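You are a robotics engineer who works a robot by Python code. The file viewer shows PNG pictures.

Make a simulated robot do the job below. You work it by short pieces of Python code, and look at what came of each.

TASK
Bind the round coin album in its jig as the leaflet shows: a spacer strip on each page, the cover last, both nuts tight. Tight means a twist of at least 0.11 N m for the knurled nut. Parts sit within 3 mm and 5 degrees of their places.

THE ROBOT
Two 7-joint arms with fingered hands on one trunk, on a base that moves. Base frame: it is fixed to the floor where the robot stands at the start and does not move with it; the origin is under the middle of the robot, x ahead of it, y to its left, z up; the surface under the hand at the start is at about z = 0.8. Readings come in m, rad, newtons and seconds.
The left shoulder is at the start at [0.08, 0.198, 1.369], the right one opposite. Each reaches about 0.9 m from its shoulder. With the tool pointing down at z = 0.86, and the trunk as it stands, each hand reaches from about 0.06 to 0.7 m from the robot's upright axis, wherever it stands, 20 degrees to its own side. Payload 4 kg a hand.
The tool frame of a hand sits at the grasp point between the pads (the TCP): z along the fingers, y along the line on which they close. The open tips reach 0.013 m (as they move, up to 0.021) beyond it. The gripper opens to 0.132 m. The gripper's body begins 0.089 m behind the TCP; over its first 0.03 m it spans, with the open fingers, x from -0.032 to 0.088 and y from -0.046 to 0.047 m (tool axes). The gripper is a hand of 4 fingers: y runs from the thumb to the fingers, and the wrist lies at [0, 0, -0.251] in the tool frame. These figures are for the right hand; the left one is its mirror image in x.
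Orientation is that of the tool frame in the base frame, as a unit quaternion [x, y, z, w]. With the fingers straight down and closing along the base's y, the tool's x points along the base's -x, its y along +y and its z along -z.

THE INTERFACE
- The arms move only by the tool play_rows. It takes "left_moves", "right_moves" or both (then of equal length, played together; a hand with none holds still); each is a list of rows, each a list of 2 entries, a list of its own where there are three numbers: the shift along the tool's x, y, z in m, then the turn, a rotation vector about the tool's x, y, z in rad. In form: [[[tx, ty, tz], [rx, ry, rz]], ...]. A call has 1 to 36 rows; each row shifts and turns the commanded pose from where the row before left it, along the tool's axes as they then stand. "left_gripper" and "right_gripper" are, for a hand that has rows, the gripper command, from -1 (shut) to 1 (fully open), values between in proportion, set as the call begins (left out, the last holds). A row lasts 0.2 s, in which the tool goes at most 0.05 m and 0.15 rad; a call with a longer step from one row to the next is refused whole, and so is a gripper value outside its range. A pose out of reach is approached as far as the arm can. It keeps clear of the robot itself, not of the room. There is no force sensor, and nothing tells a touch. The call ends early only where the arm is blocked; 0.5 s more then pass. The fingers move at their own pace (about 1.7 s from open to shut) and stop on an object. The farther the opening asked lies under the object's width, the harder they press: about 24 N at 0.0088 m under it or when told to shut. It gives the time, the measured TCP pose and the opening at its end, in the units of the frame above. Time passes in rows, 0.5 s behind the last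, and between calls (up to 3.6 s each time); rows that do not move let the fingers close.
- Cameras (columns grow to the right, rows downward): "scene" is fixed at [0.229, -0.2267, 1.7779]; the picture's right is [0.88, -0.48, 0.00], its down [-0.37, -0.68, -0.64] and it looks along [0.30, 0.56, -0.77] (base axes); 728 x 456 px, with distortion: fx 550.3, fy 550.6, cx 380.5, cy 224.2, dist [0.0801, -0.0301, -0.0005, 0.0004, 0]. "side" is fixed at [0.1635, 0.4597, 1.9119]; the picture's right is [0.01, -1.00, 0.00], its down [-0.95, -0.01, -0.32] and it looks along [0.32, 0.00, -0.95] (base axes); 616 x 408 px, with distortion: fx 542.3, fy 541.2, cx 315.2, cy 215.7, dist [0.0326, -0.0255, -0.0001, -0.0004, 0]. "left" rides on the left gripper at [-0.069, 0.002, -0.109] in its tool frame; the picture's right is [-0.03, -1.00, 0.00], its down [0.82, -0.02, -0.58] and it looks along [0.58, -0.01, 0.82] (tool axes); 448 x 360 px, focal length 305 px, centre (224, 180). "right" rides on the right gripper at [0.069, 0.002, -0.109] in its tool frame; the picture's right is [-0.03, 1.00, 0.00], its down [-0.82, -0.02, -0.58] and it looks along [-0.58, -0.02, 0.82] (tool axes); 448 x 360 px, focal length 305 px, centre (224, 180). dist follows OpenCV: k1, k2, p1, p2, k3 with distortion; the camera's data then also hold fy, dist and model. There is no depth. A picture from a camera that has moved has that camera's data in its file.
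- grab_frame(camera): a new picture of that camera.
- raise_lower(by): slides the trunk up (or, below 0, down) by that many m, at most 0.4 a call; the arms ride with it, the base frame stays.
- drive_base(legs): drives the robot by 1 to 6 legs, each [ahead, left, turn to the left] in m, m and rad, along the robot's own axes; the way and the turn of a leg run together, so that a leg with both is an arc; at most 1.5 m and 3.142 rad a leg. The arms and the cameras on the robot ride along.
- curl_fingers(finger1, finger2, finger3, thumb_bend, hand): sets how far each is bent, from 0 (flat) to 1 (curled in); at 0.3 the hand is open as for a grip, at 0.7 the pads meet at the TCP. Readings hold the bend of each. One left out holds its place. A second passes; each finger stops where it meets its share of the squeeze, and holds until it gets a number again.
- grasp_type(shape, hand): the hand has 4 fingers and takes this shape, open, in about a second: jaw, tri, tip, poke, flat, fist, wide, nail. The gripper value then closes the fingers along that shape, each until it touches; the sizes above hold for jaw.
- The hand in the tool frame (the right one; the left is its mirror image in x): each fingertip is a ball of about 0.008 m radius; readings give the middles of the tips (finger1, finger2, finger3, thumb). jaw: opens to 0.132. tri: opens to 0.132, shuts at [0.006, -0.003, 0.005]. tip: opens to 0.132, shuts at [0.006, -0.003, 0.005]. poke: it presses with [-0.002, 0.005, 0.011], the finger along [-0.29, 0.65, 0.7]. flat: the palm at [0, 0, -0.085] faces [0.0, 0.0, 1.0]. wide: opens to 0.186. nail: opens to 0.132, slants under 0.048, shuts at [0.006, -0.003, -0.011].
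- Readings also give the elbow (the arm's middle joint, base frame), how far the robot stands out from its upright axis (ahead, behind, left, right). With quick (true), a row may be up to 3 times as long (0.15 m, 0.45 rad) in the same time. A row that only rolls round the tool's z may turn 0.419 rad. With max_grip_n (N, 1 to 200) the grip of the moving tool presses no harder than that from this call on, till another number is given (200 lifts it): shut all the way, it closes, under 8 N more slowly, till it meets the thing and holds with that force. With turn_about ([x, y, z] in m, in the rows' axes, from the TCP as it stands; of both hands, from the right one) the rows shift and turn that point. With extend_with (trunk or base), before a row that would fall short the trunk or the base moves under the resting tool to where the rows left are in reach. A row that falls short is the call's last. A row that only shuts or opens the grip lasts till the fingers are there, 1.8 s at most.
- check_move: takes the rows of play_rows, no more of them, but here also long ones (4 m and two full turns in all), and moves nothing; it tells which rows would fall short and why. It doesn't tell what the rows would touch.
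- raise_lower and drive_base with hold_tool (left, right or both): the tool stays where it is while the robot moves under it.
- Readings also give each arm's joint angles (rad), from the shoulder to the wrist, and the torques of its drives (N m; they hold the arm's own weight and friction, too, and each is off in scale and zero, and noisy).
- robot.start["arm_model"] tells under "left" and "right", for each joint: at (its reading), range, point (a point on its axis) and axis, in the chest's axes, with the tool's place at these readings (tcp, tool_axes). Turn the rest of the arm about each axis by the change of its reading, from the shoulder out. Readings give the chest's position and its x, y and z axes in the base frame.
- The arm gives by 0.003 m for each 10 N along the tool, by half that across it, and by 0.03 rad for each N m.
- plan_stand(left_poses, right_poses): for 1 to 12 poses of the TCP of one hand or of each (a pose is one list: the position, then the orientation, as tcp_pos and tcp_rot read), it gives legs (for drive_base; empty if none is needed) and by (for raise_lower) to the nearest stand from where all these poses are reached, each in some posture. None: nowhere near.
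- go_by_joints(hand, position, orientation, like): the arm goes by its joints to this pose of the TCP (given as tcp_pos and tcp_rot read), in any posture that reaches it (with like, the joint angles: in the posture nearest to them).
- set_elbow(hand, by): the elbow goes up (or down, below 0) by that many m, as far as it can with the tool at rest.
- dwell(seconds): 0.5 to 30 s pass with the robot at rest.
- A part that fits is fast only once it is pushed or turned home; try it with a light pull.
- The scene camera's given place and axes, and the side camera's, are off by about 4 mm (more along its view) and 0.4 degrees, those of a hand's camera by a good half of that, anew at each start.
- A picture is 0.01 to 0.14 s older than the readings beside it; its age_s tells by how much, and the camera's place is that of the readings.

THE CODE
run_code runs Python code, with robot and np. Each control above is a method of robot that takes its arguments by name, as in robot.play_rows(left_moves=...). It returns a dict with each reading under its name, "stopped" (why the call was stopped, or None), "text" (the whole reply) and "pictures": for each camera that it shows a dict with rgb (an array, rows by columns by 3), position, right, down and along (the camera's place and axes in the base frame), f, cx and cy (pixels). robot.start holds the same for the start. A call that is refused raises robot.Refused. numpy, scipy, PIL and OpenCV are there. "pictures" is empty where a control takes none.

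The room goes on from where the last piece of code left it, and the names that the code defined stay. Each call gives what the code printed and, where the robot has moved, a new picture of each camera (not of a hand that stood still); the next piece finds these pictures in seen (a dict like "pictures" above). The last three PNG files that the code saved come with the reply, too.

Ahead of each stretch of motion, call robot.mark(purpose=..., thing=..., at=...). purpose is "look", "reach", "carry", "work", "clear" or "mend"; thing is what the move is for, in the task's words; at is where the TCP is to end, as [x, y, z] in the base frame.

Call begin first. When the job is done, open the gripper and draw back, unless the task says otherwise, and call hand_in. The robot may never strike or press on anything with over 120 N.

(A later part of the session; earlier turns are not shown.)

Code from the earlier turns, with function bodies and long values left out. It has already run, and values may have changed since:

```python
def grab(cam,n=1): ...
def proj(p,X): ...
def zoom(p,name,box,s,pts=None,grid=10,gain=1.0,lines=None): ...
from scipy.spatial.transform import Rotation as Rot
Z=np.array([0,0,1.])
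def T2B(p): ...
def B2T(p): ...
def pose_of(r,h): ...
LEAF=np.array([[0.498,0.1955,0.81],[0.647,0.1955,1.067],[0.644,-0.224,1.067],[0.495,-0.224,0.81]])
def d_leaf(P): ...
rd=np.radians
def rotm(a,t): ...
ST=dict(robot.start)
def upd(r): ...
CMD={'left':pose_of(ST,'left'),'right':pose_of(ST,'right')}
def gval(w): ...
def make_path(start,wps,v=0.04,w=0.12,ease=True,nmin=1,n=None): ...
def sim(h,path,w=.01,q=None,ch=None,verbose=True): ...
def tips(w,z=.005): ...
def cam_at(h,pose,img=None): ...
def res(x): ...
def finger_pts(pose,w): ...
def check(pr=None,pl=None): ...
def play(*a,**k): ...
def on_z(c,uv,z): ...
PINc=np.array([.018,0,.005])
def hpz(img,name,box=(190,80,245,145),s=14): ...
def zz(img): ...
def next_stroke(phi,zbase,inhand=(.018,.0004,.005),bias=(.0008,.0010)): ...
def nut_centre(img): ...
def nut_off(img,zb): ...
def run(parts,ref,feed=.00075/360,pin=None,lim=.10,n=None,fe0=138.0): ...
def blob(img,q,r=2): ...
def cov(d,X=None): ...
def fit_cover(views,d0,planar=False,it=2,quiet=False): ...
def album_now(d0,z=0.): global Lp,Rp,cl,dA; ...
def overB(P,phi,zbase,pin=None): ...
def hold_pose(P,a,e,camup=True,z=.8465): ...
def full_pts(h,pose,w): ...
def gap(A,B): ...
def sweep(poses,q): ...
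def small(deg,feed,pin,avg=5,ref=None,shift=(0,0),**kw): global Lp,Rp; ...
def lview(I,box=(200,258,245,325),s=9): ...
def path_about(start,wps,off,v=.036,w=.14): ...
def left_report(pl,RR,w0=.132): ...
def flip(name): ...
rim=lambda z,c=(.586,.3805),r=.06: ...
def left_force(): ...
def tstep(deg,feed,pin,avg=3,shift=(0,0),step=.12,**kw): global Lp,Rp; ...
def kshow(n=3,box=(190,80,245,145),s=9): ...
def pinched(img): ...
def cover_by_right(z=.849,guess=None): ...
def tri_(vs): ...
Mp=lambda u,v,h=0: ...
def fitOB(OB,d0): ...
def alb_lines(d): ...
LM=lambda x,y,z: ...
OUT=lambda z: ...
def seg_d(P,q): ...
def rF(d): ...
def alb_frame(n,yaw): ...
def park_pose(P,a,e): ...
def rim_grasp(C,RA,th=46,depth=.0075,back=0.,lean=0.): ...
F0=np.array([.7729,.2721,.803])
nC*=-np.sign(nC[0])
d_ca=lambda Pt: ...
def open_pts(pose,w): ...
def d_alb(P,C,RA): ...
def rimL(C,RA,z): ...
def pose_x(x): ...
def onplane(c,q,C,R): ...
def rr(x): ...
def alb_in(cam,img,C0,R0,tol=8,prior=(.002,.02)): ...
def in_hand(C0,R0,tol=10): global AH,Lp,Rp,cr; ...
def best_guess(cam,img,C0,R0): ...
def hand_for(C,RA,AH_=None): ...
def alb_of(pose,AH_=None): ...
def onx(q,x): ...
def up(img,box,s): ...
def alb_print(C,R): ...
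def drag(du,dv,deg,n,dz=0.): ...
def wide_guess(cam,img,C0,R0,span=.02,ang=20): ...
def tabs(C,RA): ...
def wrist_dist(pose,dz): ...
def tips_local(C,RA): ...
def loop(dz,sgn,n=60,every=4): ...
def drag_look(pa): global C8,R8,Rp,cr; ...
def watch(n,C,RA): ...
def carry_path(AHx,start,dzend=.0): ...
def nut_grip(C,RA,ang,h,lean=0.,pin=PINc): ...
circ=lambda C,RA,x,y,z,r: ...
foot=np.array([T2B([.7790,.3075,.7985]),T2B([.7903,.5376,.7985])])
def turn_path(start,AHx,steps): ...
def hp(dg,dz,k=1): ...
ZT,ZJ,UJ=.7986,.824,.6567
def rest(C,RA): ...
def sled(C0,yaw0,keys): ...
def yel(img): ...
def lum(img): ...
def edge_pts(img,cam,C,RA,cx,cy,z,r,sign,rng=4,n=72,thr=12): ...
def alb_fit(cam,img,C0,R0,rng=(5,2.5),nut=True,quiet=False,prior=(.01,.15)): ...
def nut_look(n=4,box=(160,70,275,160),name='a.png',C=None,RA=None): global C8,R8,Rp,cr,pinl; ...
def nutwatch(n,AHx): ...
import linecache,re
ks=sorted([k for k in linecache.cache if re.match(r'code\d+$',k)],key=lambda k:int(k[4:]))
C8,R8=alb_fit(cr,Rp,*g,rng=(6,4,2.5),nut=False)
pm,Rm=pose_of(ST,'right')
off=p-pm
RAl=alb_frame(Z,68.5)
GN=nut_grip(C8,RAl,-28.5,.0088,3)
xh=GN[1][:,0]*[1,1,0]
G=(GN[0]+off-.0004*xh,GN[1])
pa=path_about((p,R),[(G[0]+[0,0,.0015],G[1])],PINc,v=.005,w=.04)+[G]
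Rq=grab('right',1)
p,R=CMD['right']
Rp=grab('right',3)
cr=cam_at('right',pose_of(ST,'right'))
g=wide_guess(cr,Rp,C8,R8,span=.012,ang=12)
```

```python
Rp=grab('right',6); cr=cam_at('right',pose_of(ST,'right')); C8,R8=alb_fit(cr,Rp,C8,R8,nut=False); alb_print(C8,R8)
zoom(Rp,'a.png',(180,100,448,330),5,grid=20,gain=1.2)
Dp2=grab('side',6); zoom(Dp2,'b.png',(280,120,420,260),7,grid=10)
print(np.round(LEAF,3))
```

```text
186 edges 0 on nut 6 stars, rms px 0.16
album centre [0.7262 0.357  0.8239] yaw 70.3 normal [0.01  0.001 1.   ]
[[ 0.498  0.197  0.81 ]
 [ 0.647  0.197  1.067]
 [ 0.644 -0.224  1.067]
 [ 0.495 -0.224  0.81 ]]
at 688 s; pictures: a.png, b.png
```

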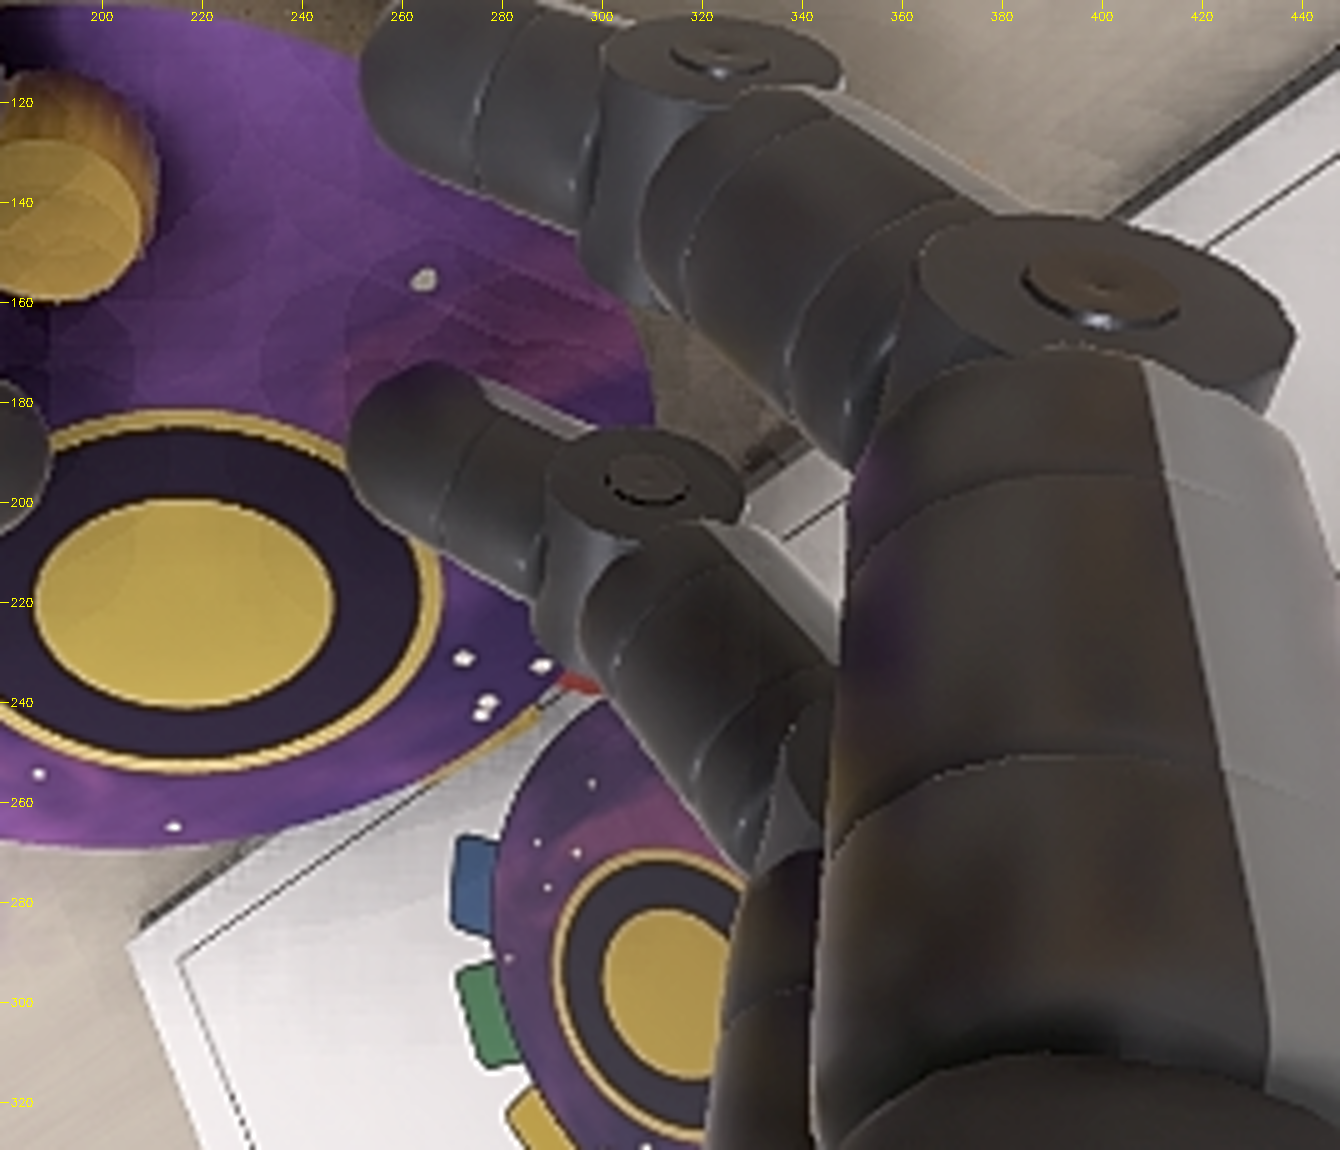

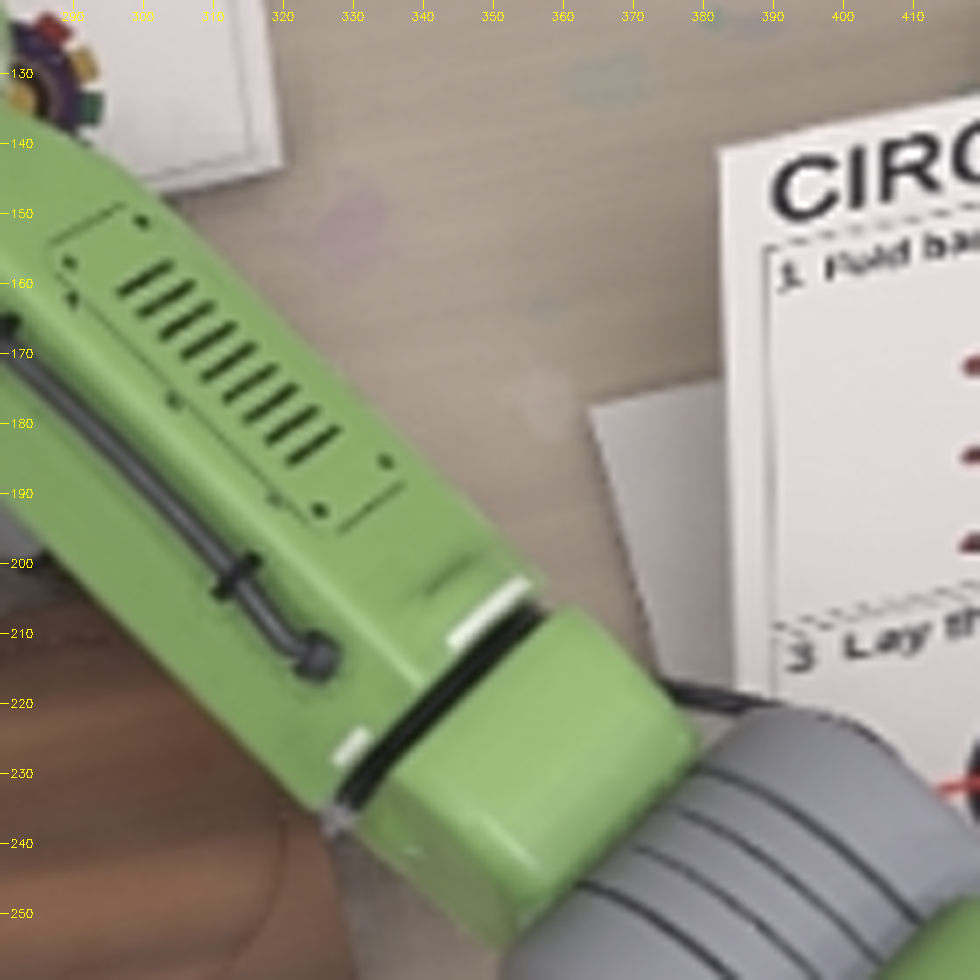

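```python
fa,fb=[B2T(on_z(cr,q_,.7985)) for q_ in((207.5,283.3),(448,108.5))]; print(np.round(fa,4),np.round(fb,4),np.round(B2T(on_z(cr,(205,288.5),.802)),4))
F0_old,nC_old=F0.copy(),nC.copy(); e_=(fb-fa)/np.linalg.norm(fb-fa); F0=np.r_[fa[:2],.801]; nC=np.array([-e_[1]*.879,e_[0]*.879,.476]); print(nC)
CA=np.r_[C8[:2],C8[2]]; RAl=alb_frame(Z,70.3)
G=rim_grasp(CA,RAl,57,.0055); a,ra=open_pts(G,.125); print('leaflet mm',1e3*(d_ca(B2T(a))-ra).min(),'tips',np.round(B2T(tips(.125)@G[1].T+G[0]),4).tolist())
print('tabs to leaflet',1e3*d_ca(B2T(tabs(CA,RAl))).min())
p,R=CMD['right']; up1=[(p+[0,0,z]+R@np.array([.001*k,-.0,0]),R) for z,k in((.005,1),(.015,1),(.024,1))]
hov=(G[0]+[0,0,.040],G[1]); pa=make_path(up1[-1],[hov],v=.02,w=.145); print(len(pa))
sim('right',up1+pa+[G])
if check(up1+pa+[(G[0]+[0,0,.02],G[1]),G]):
    robot.mark(purpose='mend',thing='coin album',at=hov[0].tolist())
    play(right=up1)
    play(right=pa,rg=gval(.125),max_grip_n=30); print(ST['right_bend'],ST['right_fingertips'])
    C8,R8=in_hand(CA,RAl); C8,R8=in_hand(C8,R8,tol=4); alb_print(C8,R8); tips_local(C8,R8)
```

```text
[0.7978 0.2669 0.7985] [0.8006 0.4731 0.7985] [0.7976 0.2639 0.802 ]
[-0.8789  0.0118  0.476 ]
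leaflet mm 13.540995453872894 tips [[0.6692, 0.4022, 0.8184], [0.6978, 0.424, 0.8184], [0.7833, 0.3119, 0.8184], [0.7546, 0.2901, 0.8184]]
tabs to leaflet 6.12607045626799
12
right rows 16 ik err 0.0001 leaflet clr 0.057 q end [-0.11  0.82 -0.16  0.99  0.67 -2.02 -1.09] qmin [-0.21  0.76 -0.16  0.99  0.67 -2.22 -1.09] qmax [-0.11  0.82 -0.04  1.09  0.79 -2.02  0.62]
every row is in reach
right n 3 err mm [-0.8  0.5 -0.2] mrad [-2. -4.  0.] w 0.0292 q [-0.209, 0.756, -0.035, 1.058, 0.723, -2.204, 0.623] t 689.3
right n 12 err mm [ 0.6 -0.1  0.1] mrad [2. 0. 4.] w 0.1261 q [-0.11, 0.761, -0.045, 1.061, 0.791, -2.222, -0.981] t 692.1
[0.32, 0.32, 0.32, 0.32] [[0.0177, 0.0708, 0.0051], [-0.0184, 0.0712, 0.0049], [-0.018, -0.0709, 0.0055], [0.0171, -0.0699, 0.0062]]
17 stars, rms px 0.10 moved mm [ 0.4 -0.4 -0.4] deg [-0.3  0.3  0.1]
tips: radius, angle, depth [[73.0, 71.0, 35.0], [73.7, 42.5, 35.5], [73.1, -108.5, 34.5], [71.8, -136.6, 33.5]]
centre in tool [ 0.4 -0.2 40. ] normal [-0.009  0.003 -1.   ] x [-0.84   0.543  0.009]
17 stars, rms px 0.09 moved mm [-0. -0.  0.] deg [-0.  0.  0.]
tips: radius, angle, depth [[73.0, 71.0, 34.9], [73.7, 42.5, 35.5], [73.1, -108.5, 34.5], [71.8, -136.6, 33.5]]
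centre in tool [ 0.4 -0.2 40. ] normal [-0.009  0.003 -1.   ] x [-0.84   0.543  0.009]
album centre [0.7266 0.3566 0.8235] yaw 70.4 normal [0.006 0.006 1.   ]
[[23.7, 69.1, 34.9], [54.3, 49.8, 35.5], [-23.2, -69.3, 34.5], [-52.2, -49.4, 33.5]]
at 692 s; pictures: scene, right, side
```

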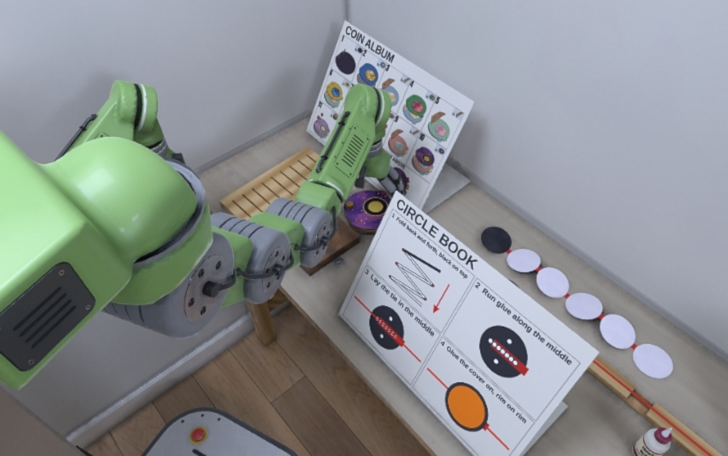

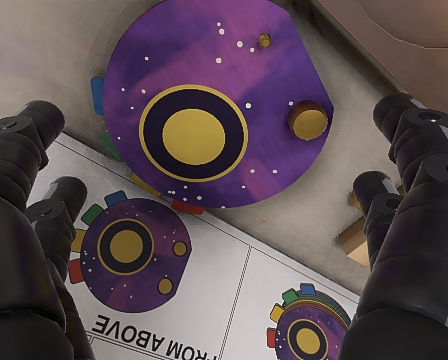

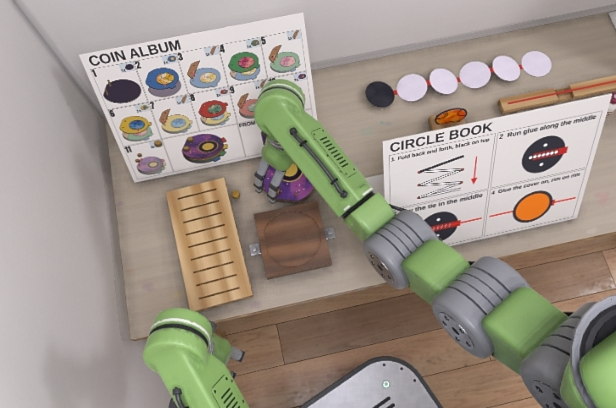

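```python
import inspect
ps=grab('scene',2); pd=grab('side',2); pr=grab('right',1)
from PIL import Image
Image.fromarray(np.uint8(ps['rgb'])).resize((1456,912),Image.LANCZOS).save('a_scene.png')
Image.fromarray(np.uint8(pd['rgb'])).resize((1232,816),Image.LANCZOS).save('a_side.png')
Image.fromarray(np.uint8(pr['rgb'])).resize((896,720),Image.LANCZOS).save('a_right.png')
print(ST['text'])
```

```text
time: 692.1
left_tcp_pos: [0.2271, 0.6417, 0.923]
left_tcp_rot: [0.984, -0.176, -0.002, 0.001]
left_grip_width: 0.0294
left_shape: jaw
left_bend: [0.61, 0.61, 0.61, 0.61]
left_fingertips: [[-0.0181, 0.023, 0.005], [0.0178, 0.0234, 0.0051], [0.0182, -0.0236, 0.005], [-0.0197, -0.0226, 0.0053]]
left_joint angles: [-0.059, -0.899, 1.569, 1.267, 2.135, 2.522, -0.316]
left_joint torques: [-0.13, 4.01, 11.4, 6.89, -0.04, -0.08, -0.03]
left_elbow: [-0.0295, 0.4905, 1.0982]
right_tcp_pos: [0.6189, 0.5222, 0.8635]
right_tcp_rot: [-0.435, 0.901, 0.001, 0.0]
right_grip_width: 0.1261
right_shape: jaw
right_bend: [0.32, 0.32, 0.32, 0.32]
right_fingertips: [[0.0177, 0.0708, 0.0051], [-0.0184, 0.0712, 0.0049], [-0.018, -0.0709, 0.0055], [0.0171, -0.0699, 0.0062]]
right_joint angles: [-0.11, 0.761, -0.045, 1.061, 0.791, -2.222, -0.981]
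right_joint torques: [0.54, 23.15, 12.77, 9.28, -0.04, -0.14, 0.09]
right_elbow: [0.3794, 0.3254, 1.0917]
right joints allow a turn about the tool's z of: [4.014, -1.92]
trunk travel left (down, up): [-0.723, 0.117]
robot x, y, heading: [0.0127, 0.2796, 0.583]
stands out: [0.699, 0.275, 0.275, 0.275]
chest position: [0.0139, 0.283, 1.3127]
chest axes: [[0.8325, 0.554, -0.0023], [-0.554, 0.8325, -0.0002], [0.0018, 0.0014, 1.0]]
at 692 s; pictures: a_scene.png, a_side.png, a_right.png
```

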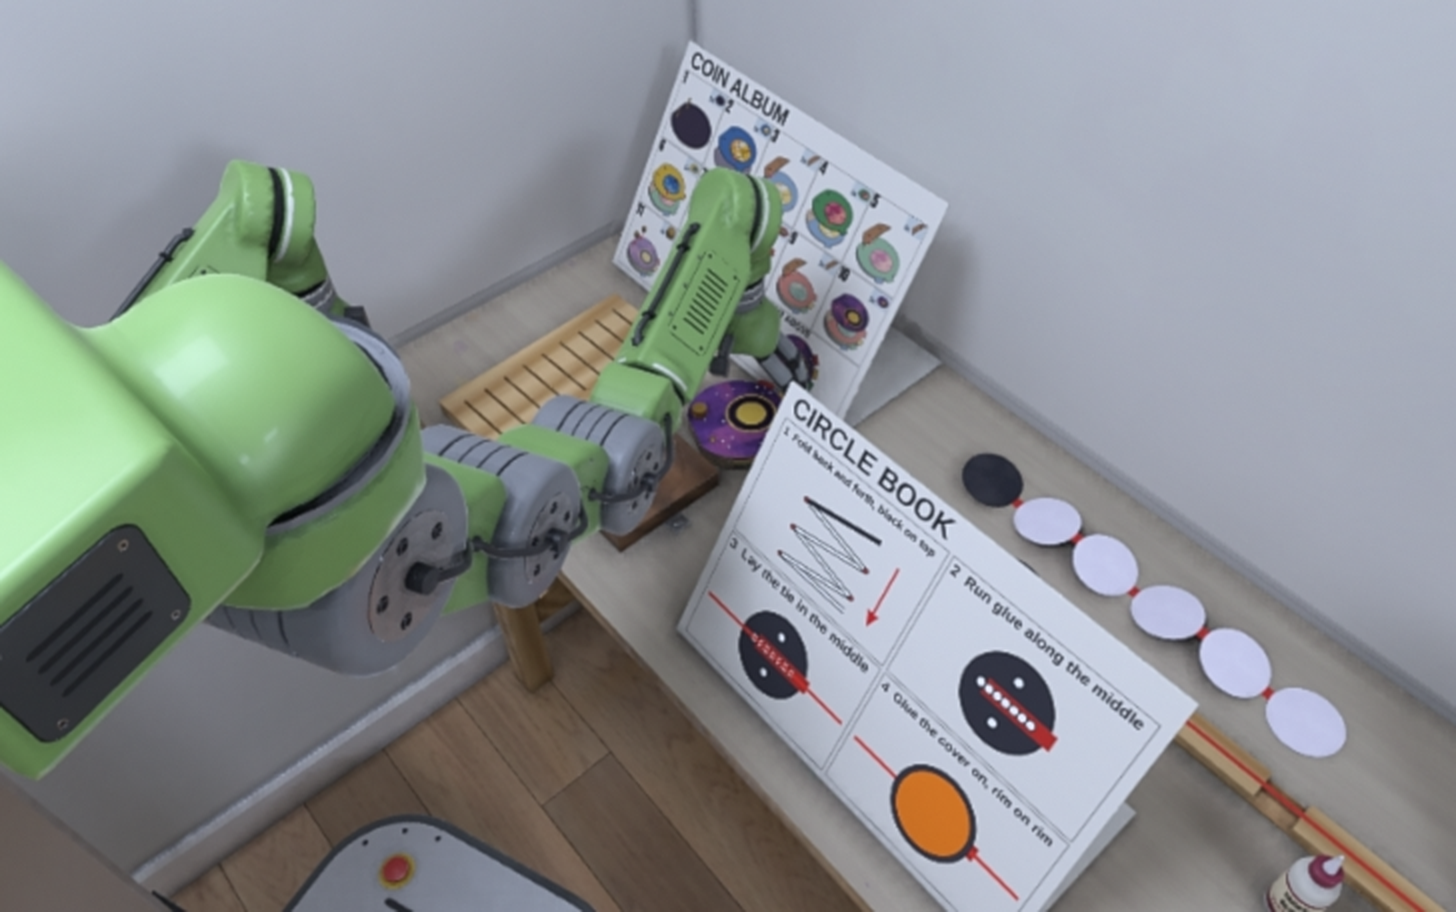

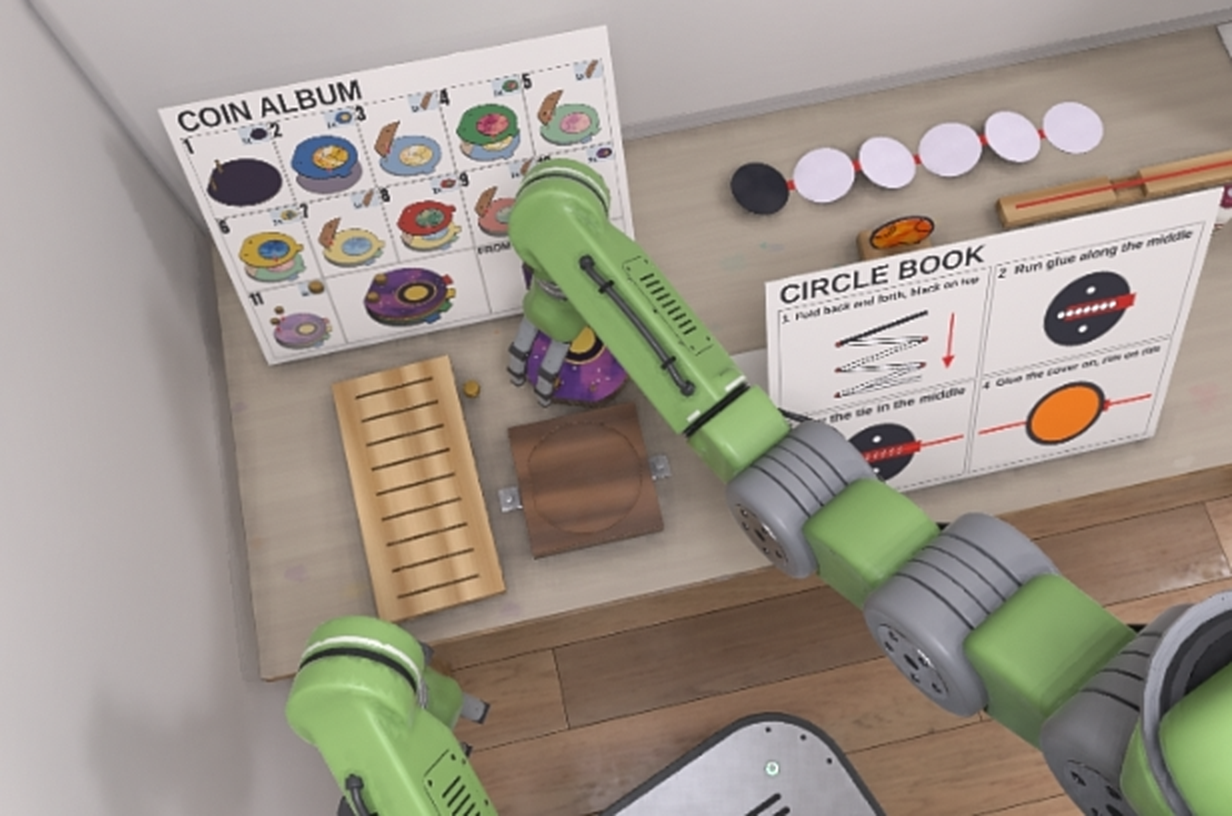

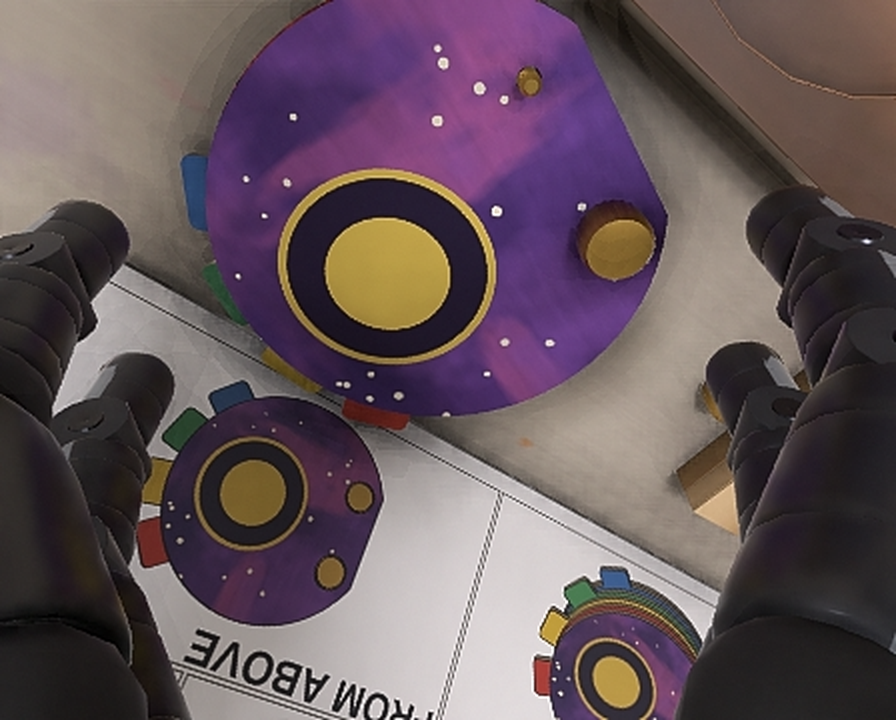

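```python
pr=grab('right',6); pl=grab('left',6)
zoom(pr,'a.png',(0,60,448,360),3,grid=20,gain=2.2)
zoom(pl,'b.png',(0,60,448,360),3,grid=20,gain=2.2)
```

```text
at 692 s; pictures: a.png, b.png
```

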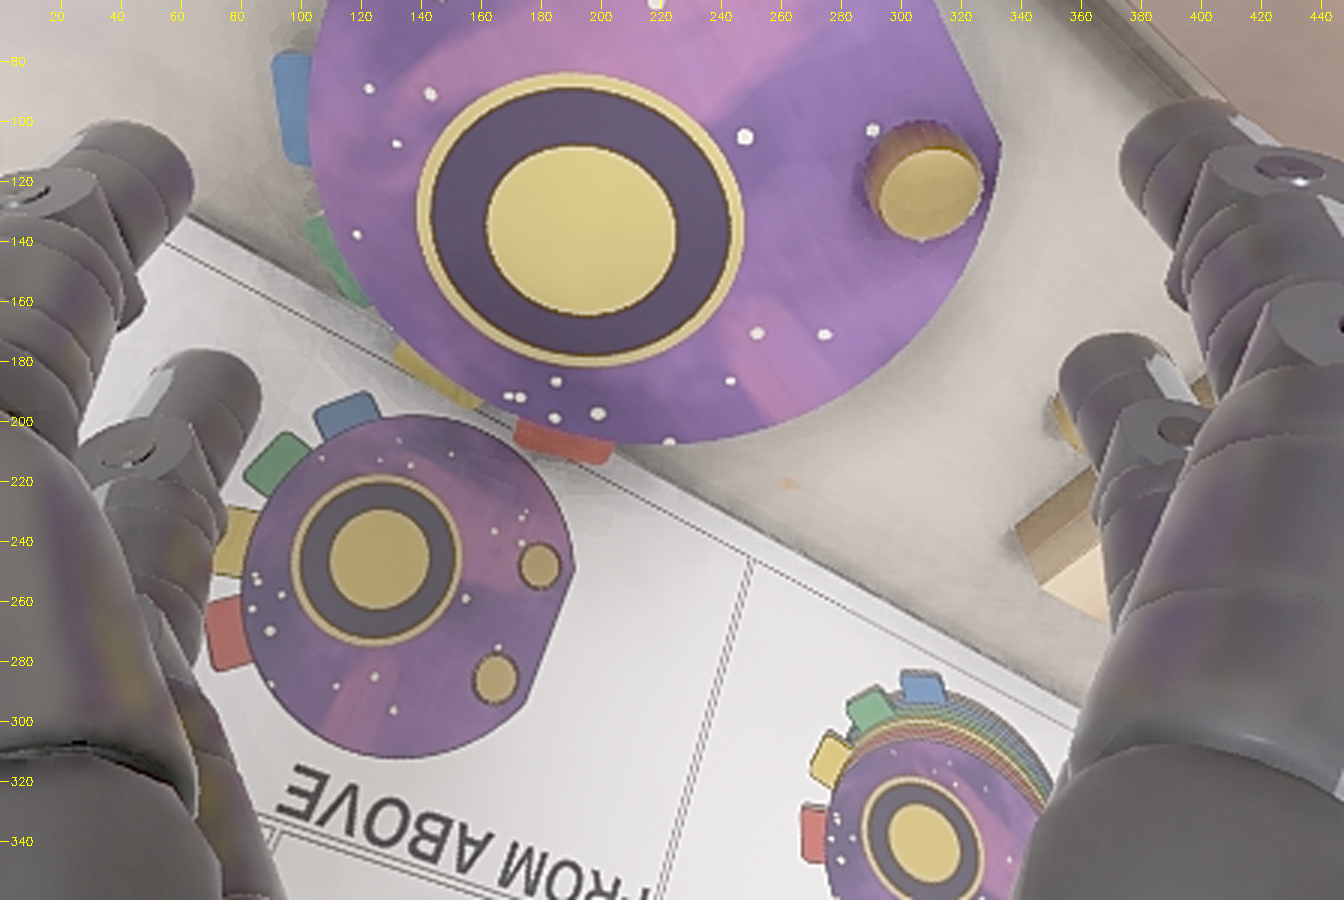

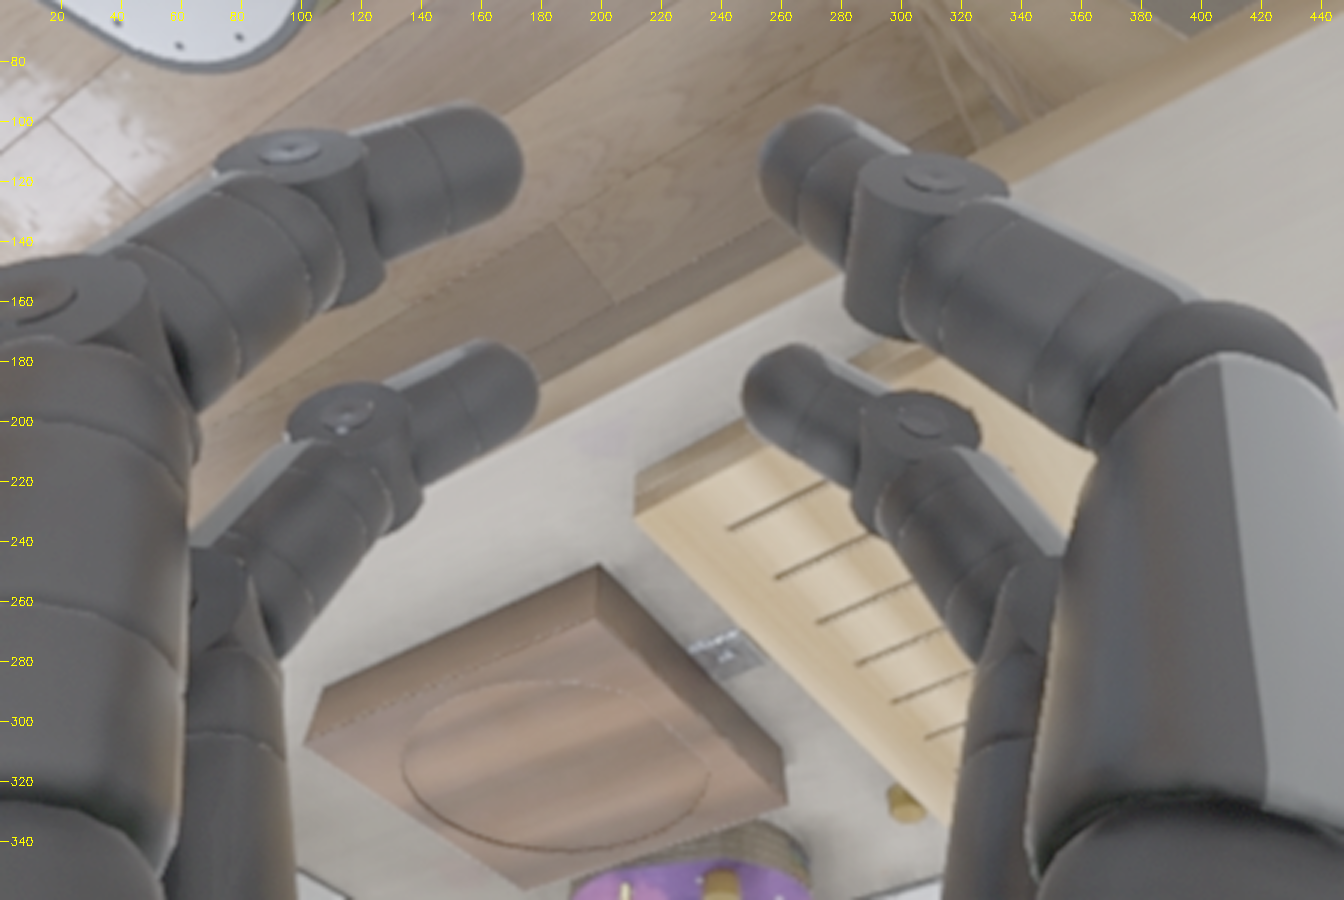

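```python
C8,R8=in_hand(C8,R8,tol=5); alb_print(C8,R8); tips_local(C8,R8)
AHd=(G[1].T@(C8-G[0]),G[1].T@R8); print(np.round(AHd[0]*1e3,1))
c0=B2T(C8); N=16
def tp(k):
    s=k/N; e=3*s*s-2*s**3; return ((0.733-c0[0])*np.clip((s-.3)/.7,0,1),(0.330-c0[1])*s,-92*s)
TP=turn_path(G,AHd,[tp(k) for k in range(1,N+1)])
def d_jig(P):
    P=B2T(np.atleast_2d(P)); lo=np.array([.515,.309,.79]); hi=np.array([UJ,.4505,ZJ]); return np.linalg.norm(np.maximum(np.maximum(lo-P,P-hi),0),axis=1)
for po in [G]+TP[1::2]:
    a,r=finger_pts(po,.116); C,RA=alb_of(po,AHd); Tb=np.r_[tabs(C,RA),rimL(C,RA,-.0255)]
    print(np.round(B2T(po[0]),3),'fingers jig %.1f leaflet %.1f | album jig %.1f leaflet %.1f'%((d_jig(a)-r).min()*1e3,(d_ca(B2T(a))-r).min()*1e3,d_jig(Tb).min()*1e3,d_ca(B2T(Tb)).min()*1e3))
sim('right',[G]+TP,w=.12); check([G]+TP)
```

```text
17 stars, rms px 0.10 moved mm [0. 0. 0.] deg [-0.  0. -0.]
tips: radius, angle, depth [[73.0, 71.0, 34.9], [73.7, 42.5, 35.5], [73.1, -108.5, 34.5], [71.8, -136.6, 33.5]]
centre in tool [ 0.4 -0.2 40. ] normal [-0.009  0.003 -1.   ] x [-0.84   0.543  0.009]
album centre [0.7266 0.3566 0.8235] yaw 70.4 normal [0.006 0.006 1.   ]
[[23.7, 69.1, 34.9], [54.3, 49.8, 35.5], [-23.2, -69.3, 34.5], [-52.2, -49.4, 33.5]]
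[-0.  -0.6 -0.1]
[0.726 0.357 0.823] fingers jig 2.2 leaflet 15.1 | album jig 10.1 leaflet 5.5
[0.726 0.354 0.823] fingers jig 12.2 leaflet 24.0 | album jig 9.7 leaflet 6.2
[0.726 0.351 0.823] fingers jig 24.9 leaflet 33.6 | album jig 9.7 leaflet 8.0
[0.727 0.347 0.823] fingers jig 40.1 leaflet 43.8 | album jig 10.4 leaflet 7.4
[0.728 0.344 0.823] fingers jig 44.0 leaflet 38.4 | album jig 11.5 leaflet 7.6
[0.73  0.341 0.823] fingers jig 33.2 leaflet 26.7 | album jig 12.7 leaflet 6.6
[0.731 0.337 0.823] fingers jig 22.6 leaflet 16.4 | album jig 13.8 leaflet 5.6
[0.732 0.334 0.823] fingers jig 11.6 leaflet 6.4 | album jig 15.0 leaflet 4.5
[0.733 0.33  0.823] fingers jig 0.8 leaflet -1.6 | album jig 9.9 leaflet 3.5
right rows 17 ik err 0.0001 leaflet clr 0.041 q end [-0.06  0.76 -0.07  0.97  0.68 -2.04  0.47] qmin [-0.11  0.76 -0.12  0.96  0.67 -2.04 -1.1 ] qmax [-0.06  0.81 -0.07  0.98  0.68 -2.01  0.47]
every row is in reach
at 692 s; pictures: scene, side
```

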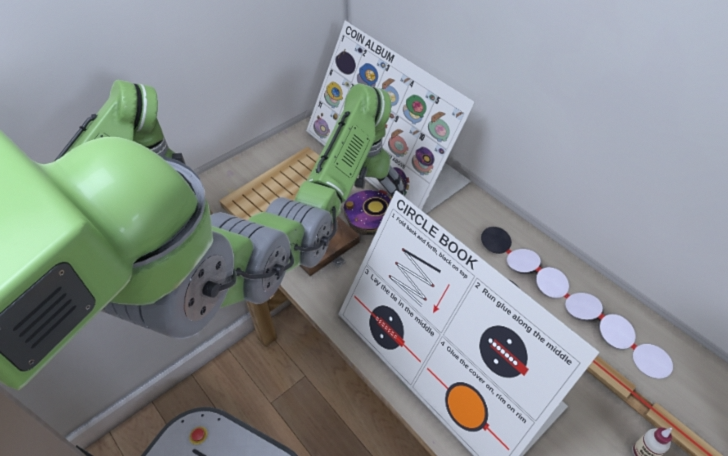

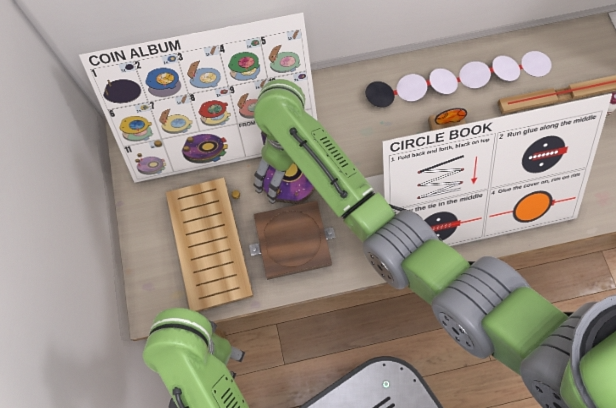

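```python
SL=np.array([[8,47],[11,44],[22,33],[34.5,24],[47,14],[59,2],[71,-10],[74,-13.5]])
def fing(y):
    "joints (y,z) of one finger in mm, tip first; y>90 means the wide shape"
    B=np.array([33.,-88.])
    if y>90:
        t=np.array([102.,-13.]); d=(t-B)/np.linalg.norm(t-B); return np.array([t,t-21*d,t-53*d,B])
    al=rd(np.interp(y,SL[:,0],SL[:,1])); t=np.array([y,5.]); k=t+21*np.array([np.sin(al),-np.cos(al)])
    D=np.linalg.norm(k-B); e=(k-B)/D; D=min(D,80.99); a=(49**2-32**2+D*D)/(2*D); m=B+a*e+np.sqrt(max(49**2-a*a,0))*np.array([e[1],-e[0]])
    return np.array([t,k,m,B])
def fpts(pose,ys,n=7):
    "ys: tip y of finger1, finger2, finger3, thumb (mm, positive)"
    out=[];rad=[]
    for (x,sy),y in zip(((18,1),(-18,1),(-18,-1),(18,-1)),ys):
        J=fing(y)
        for i,r in enumerate((8,9,10.5)):
            for t in np.linspace(0,1,n): q=J[i]+(J[i+1]-J[i])*t; out.append([x,sy*q[0],q[1]]); rad.append(r)
    return np.array(out)*1e-3@pose[1].T+pose[0],np.array(rad)*1e-3
def tp(k):
    s=k/N; return ((0.7315-c0[0])*np.clip((s-.3)/.7,0,1),(0.331-c0[1])*s,-90*s)
TP=turn_path(G,AHd,[tp(k) for k in range(1,N+1)])
for po,y in ((G,71),(TP[-3],65.5),(TP[-1],65.5)):
    a,r=fpts(po,[y]*4); print('fingers jig %.1f leaflet %.1f'%((d_jig(a)-r).min()*1e3,(d_ca(B2T(a))-r).min()*1e3))
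robot.mark(purpose='mend',thing='coin album',at=G[0].tolist())
play(right=make_path(CMD['right'],[G],v=.014))
upd(robot.curl_fingers(finger1=.38,finger2=.354,finger3=.354,thumb_bend=.354,hand='right'))
print(ST['right_bend'],ST['right_fingertips'])
C8,R8=in_hand(C8,R8,tol=8); alb_print(C8,R8); tips_local(C8,R8)
```

```text
fingers jig 4.2 leaflet 13.3
fingers jig 12.9 leaflet 10.3
fingers jig 4.6 leaflet 3.8
right n 4 err mm [ 0.1 -0.5  0.2] mrad [ 1.  4. -2.] w 0.1261 q [-0.112, 0.787, -0.103, 0.969, 0.677, -2.028, -1.091] t 693.4
[0.38, 0.35, 0.35, 0.35] [[0.0176, 0.0604, 0.0065], [-0.0183, 0.0662, 0.006], [-0.0177, -0.0653, 0.0047], [0.0169, -0.0652, 0.0056]]
18 stars, rms px 0.10 moved mm [-0.4  0.3  0.5] deg [ 0.  -0.1 -0.4]
tips: radius, angle, depth [[62.3, 73.5, -7.1], [68.1, 41.5, -6.4], [68.3, -107.8, -5.4], [68.0, -137.2, -6.5]]
centre in tool [ 0.   0.7 -0.7] normal [-0.005  0.002 -1.   ] x [-0.84   0.543  0.006]
album centre [0.7262 0.3569 0.824 ] yaw 70.0 normal [0.005 0.006 1.   ]
[[17.7, 59.7, -7.1], [51.0, 45.1, -6.4], [-20.9, -65.1, -5.4], [-49.9, -46.2, -6.5]]
at 695 s; pictures: scene, right, side
```

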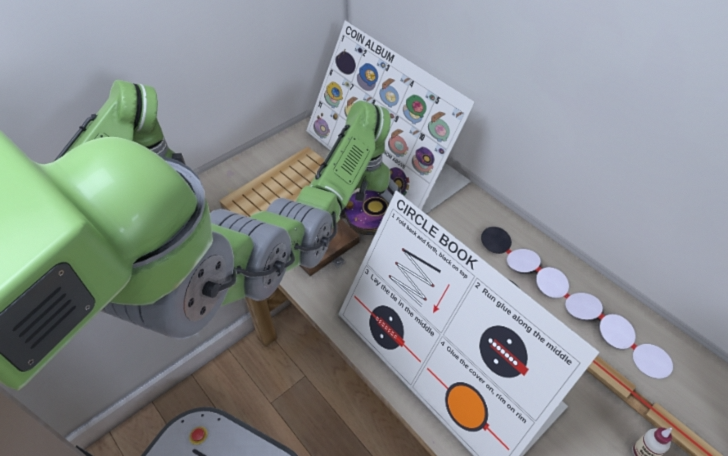

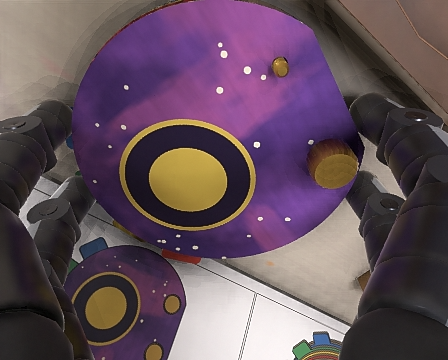

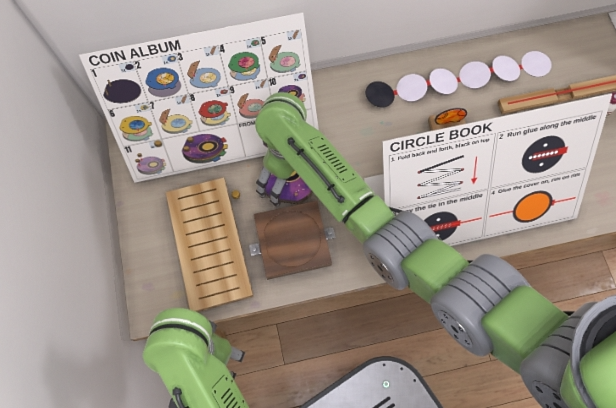

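```python
drag_look(TP[:8])
```

```text
right n 8 err mm [-0.7  1.1 -0.2] mrad [-4.  1. -6.] w 0.1118 q [-0.091, 0.742, -0.049, 0.97, 0.682, -2.044, -0.314] t 697.1
[0.38, 0.35, 0.35, 0.35] [[0.0176, 0.0604, 0.0065], [-0.0178, 0.066, 0.0051], [-0.0177, -0.0653, 0.0047], [0.0169, -0.0652, 0.0056]] [ 0.12 23.18 13.55 10.58 -0.09 -0.09  0.09]
16 stars, rms px 0.10 moved mm [-0.7 -0.5  0.1] deg [ 0.1 -0.1 -1.8]
tips: radius, angle, depth [[63.6, 70.6, -6.8], [67.1, 38.9, -5.2], [67.3, -116.6, -4.9], [68.8, -146.1, -6.0]]
centre in tool [-3.6  0.5 -0.2] normal [-0.006  0.001 -1.   ] x [-0.779  0.627  0.005]
album centre [0.731  0.3455 0.8234] yaw 30.8 normal [0.007 0.004 1.   ]
[[21.1, 59.9, -6.8], [52.2, 42.1, -5.2], [-30.2, -60.1, -4.9], [-57.1, -38.4, -6.0]]
at 699 s; pictures: scene, right, side, a.png
```

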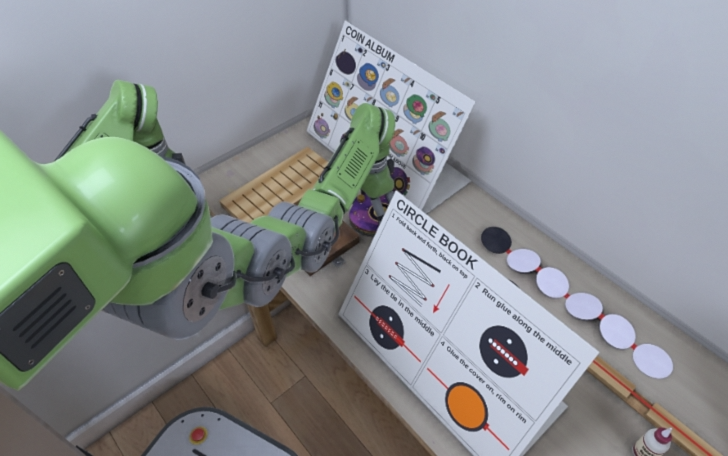

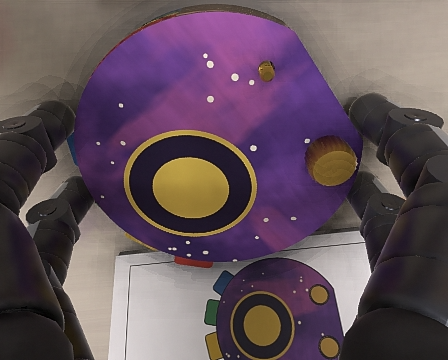

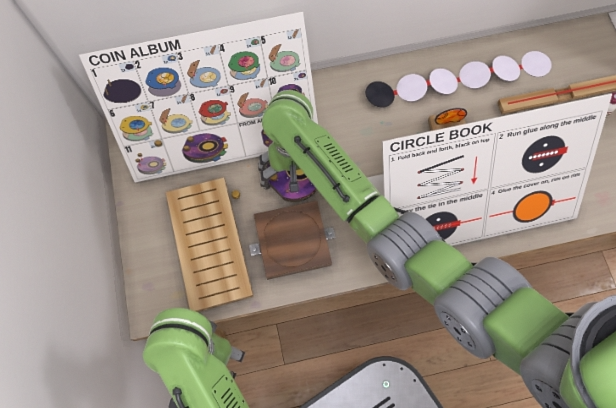

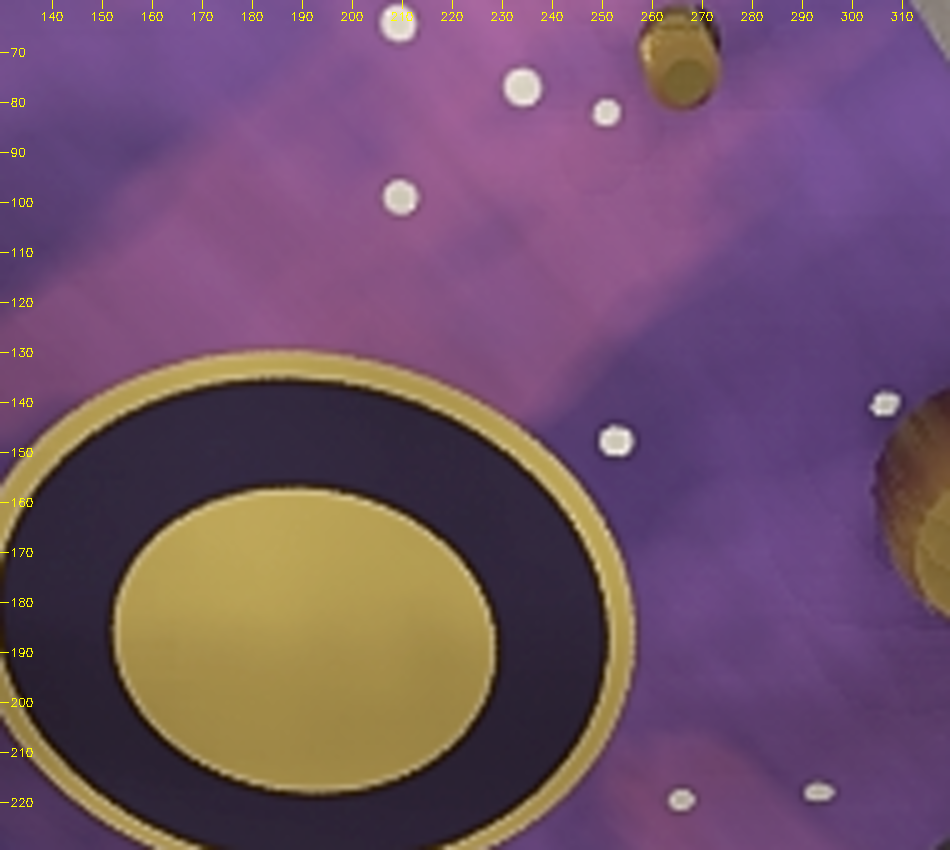

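```python
AHd=AH
drag_look(TP[8:])
```

```text
right n 8 err mm [-2.   0.6  0.1] mrad [ 2. -4. -3.] w 0.1118 q [-0.065, 0.698, 0.012, 0.96, 0.688, -2.046, 0.445] t 700.9
[0.38, 0.35, 0.35, 0.35] [[0.0176, 0.0604, 0.0065], [-0.0178, 0.066, 0.0051], [-0.0177, -0.0653, 0.0047], [0.0169, -0.0652, 0.0056]] [ 0.79 23.76 12.99 10.27 -0.14 -0.06  0.03]
17 stars, rms px 0.08 moved mm [-0.2  0.1  0.4] deg [-0.3  0.3 -1.6]
tips: radius, angle, depth [[63.6, 70.5, -6.8], [67.3, 38.9, -5.2], [67.2, -116.4, -5.7], [68.6, -145.9, -6.8]]
centre in tool [-3.4  0.3 -0.6] normal [-0.005  0.007 -1.   ] x [-0.78   0.625  0.009]
album centre [0.7322 0.3295 0.8241] yaw -14.2 normal [ 0.005 -0.002  1.   ]
[[21.3, 60.0, -6.8], [52.4, 42.2, -5.2], [-29.8, -60.2, -5.7], [-56.8, -38.5, -6.8]]
at 703 s; pictures: scene, right, side, a.png
```

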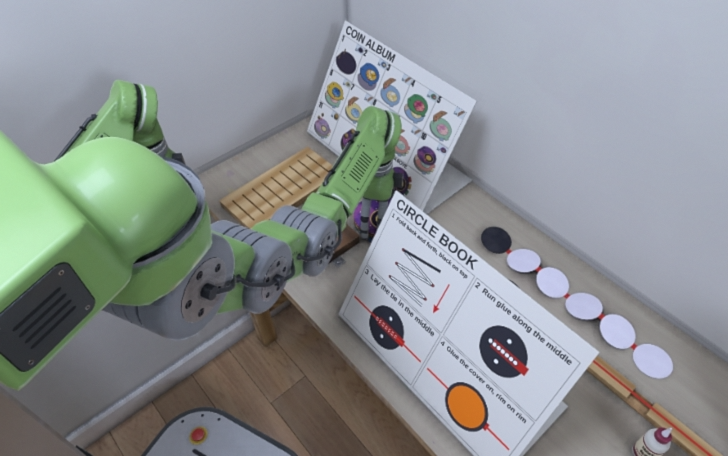

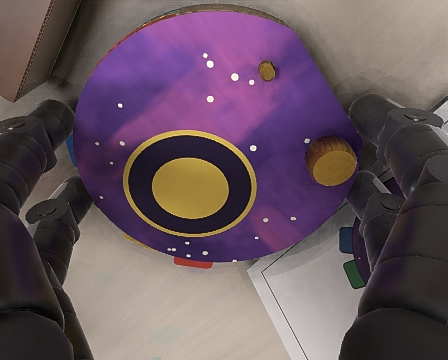

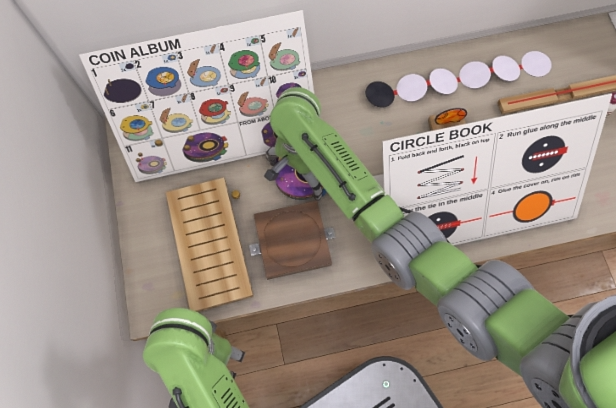

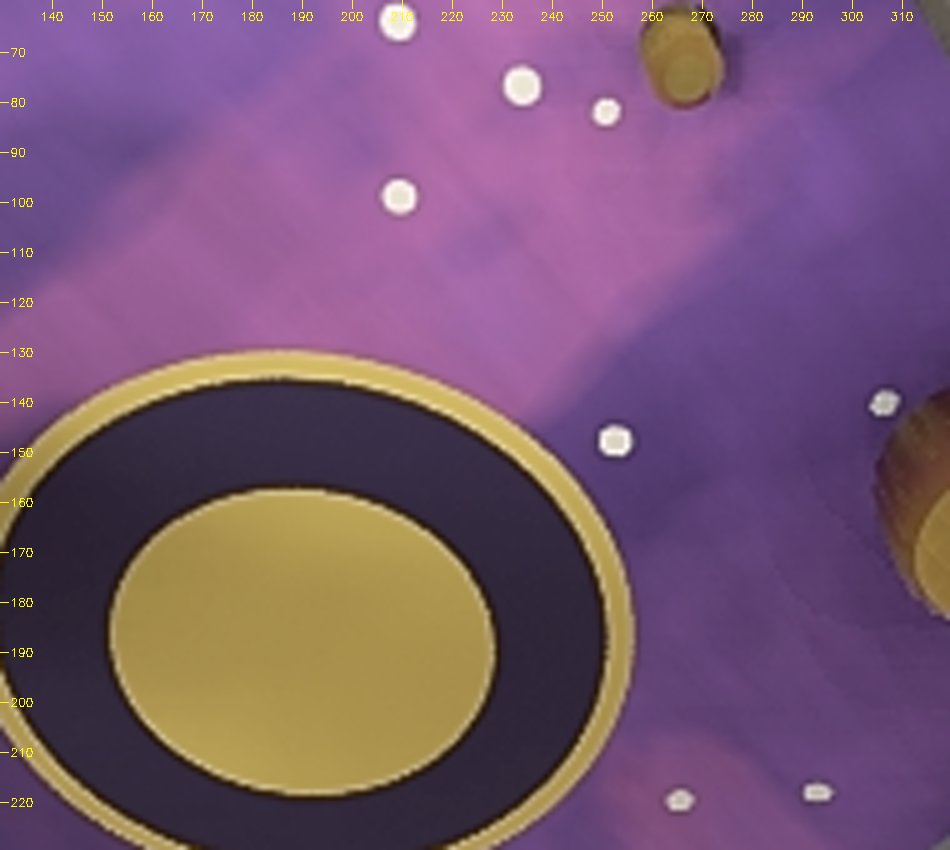

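```python
RA=alb_frame(Z,-14.2); CA=C8.copy(); CA[2]=0.824
def scoop_R(RA,roll=0.):
    x=-RA[:,0]; z=-RA[:,2]; R=np.array([x,np.cross(z,x),z]).T
    return R@Rot.from_rotvec([rd(roll),0,0]).as_matrix()
p,R=CMD['right']
H1=(CA+RA@np.array([-.0105,-.012,.045]),scoop_R(RA))
pa=make_path((p,R),[(p+Z*.016,rotm(Z,rd(4))@R),H1],v=.016,w=.14)
print(len(pa)); sim('right',pa,w=.12)
a,r=fpts(H1,[102]*4); print('wide: jig %.0f leaflet %.0f other leaflet %.0f'%((d_jig(a)-r).min()*1e3,(d_ca(B2T(a))-r).min()*1e3,(d_leaf(a)-r).min()*1e3), np.round(B2T(a[[0,21,42,63]]),3))
robot.mark(purpose='mend',thing='coin album',at=H1[0].tolist())
play(right=pa,max_grip_n=20)
upd(robot.grasp_type(shape='wide',hand='right'))
print(ST['right_shape'],ST['right_bend'],ST['right_fingertips'])
C8,R8=in_hand(C8,R8,tol=8); alb_print(C8,R8)
zoom(Rp,'a.png',(0,0,448,300),3,grid=20,gain=1.3,pts=proj(cr,tabs(C8,R8)))
```

```text
7
right rows 7 ik err 0.0002 leaflet clr 0.043 q end [-0.06  0.63  0.09  1.12  0.86 -2.33 -0.06] qmin [-0.07  0.63  0.02  0.95  0.7  -2.33 -0.06] qmax [-0.06  0.72  0.09  1.12  0.86 -2.07  0.43]
wide: jig 83 leaflet 64 other leaflet 112 [[0.727 0.424 0.882]
 [0.762 0.415 0.882]
 [0.712 0.217 0.882]
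 [0.677 0.226 0.882]]
right n 7 err mm [-1.5  1.2  1.2] mrad [-0. -2. -5.] w 0.1117 q [-0.058, 0.6, 0.127, 1.119, 0.866, -2.335, -0.054] t 704.8
wide [0.03, 0.02, 0.02, 0.0] [[0.0176, 0.102, -0.0126], [-0.0178, 0.1022, -0.0123], [-0.0183, -0.1021, -0.0134], [0.018, -0.1011, -0.0144]]
18 stars, rms px 0.11 moved mm [ 0.4 -0.1 -1.1] deg [-0.2  0.2 -0.2]
tips: radius, angle, depth [[95.4, 108.3, 58.0], [90.9, 86.5, 58.1], [113.7, -87.3, 58.4], [116.7, -105.4, 59.0]]
centre in tool [-12.   11.3  45.4] normal [-0.011  0.004 -1.   ] x [-1.     0.003  0.011]
album centre [0.7326 0.3294 0.823 ] yaw -14.4 normal [0.009 0.001 1.   ]
at 706 s; pictures: scene, right, side, a.png
```

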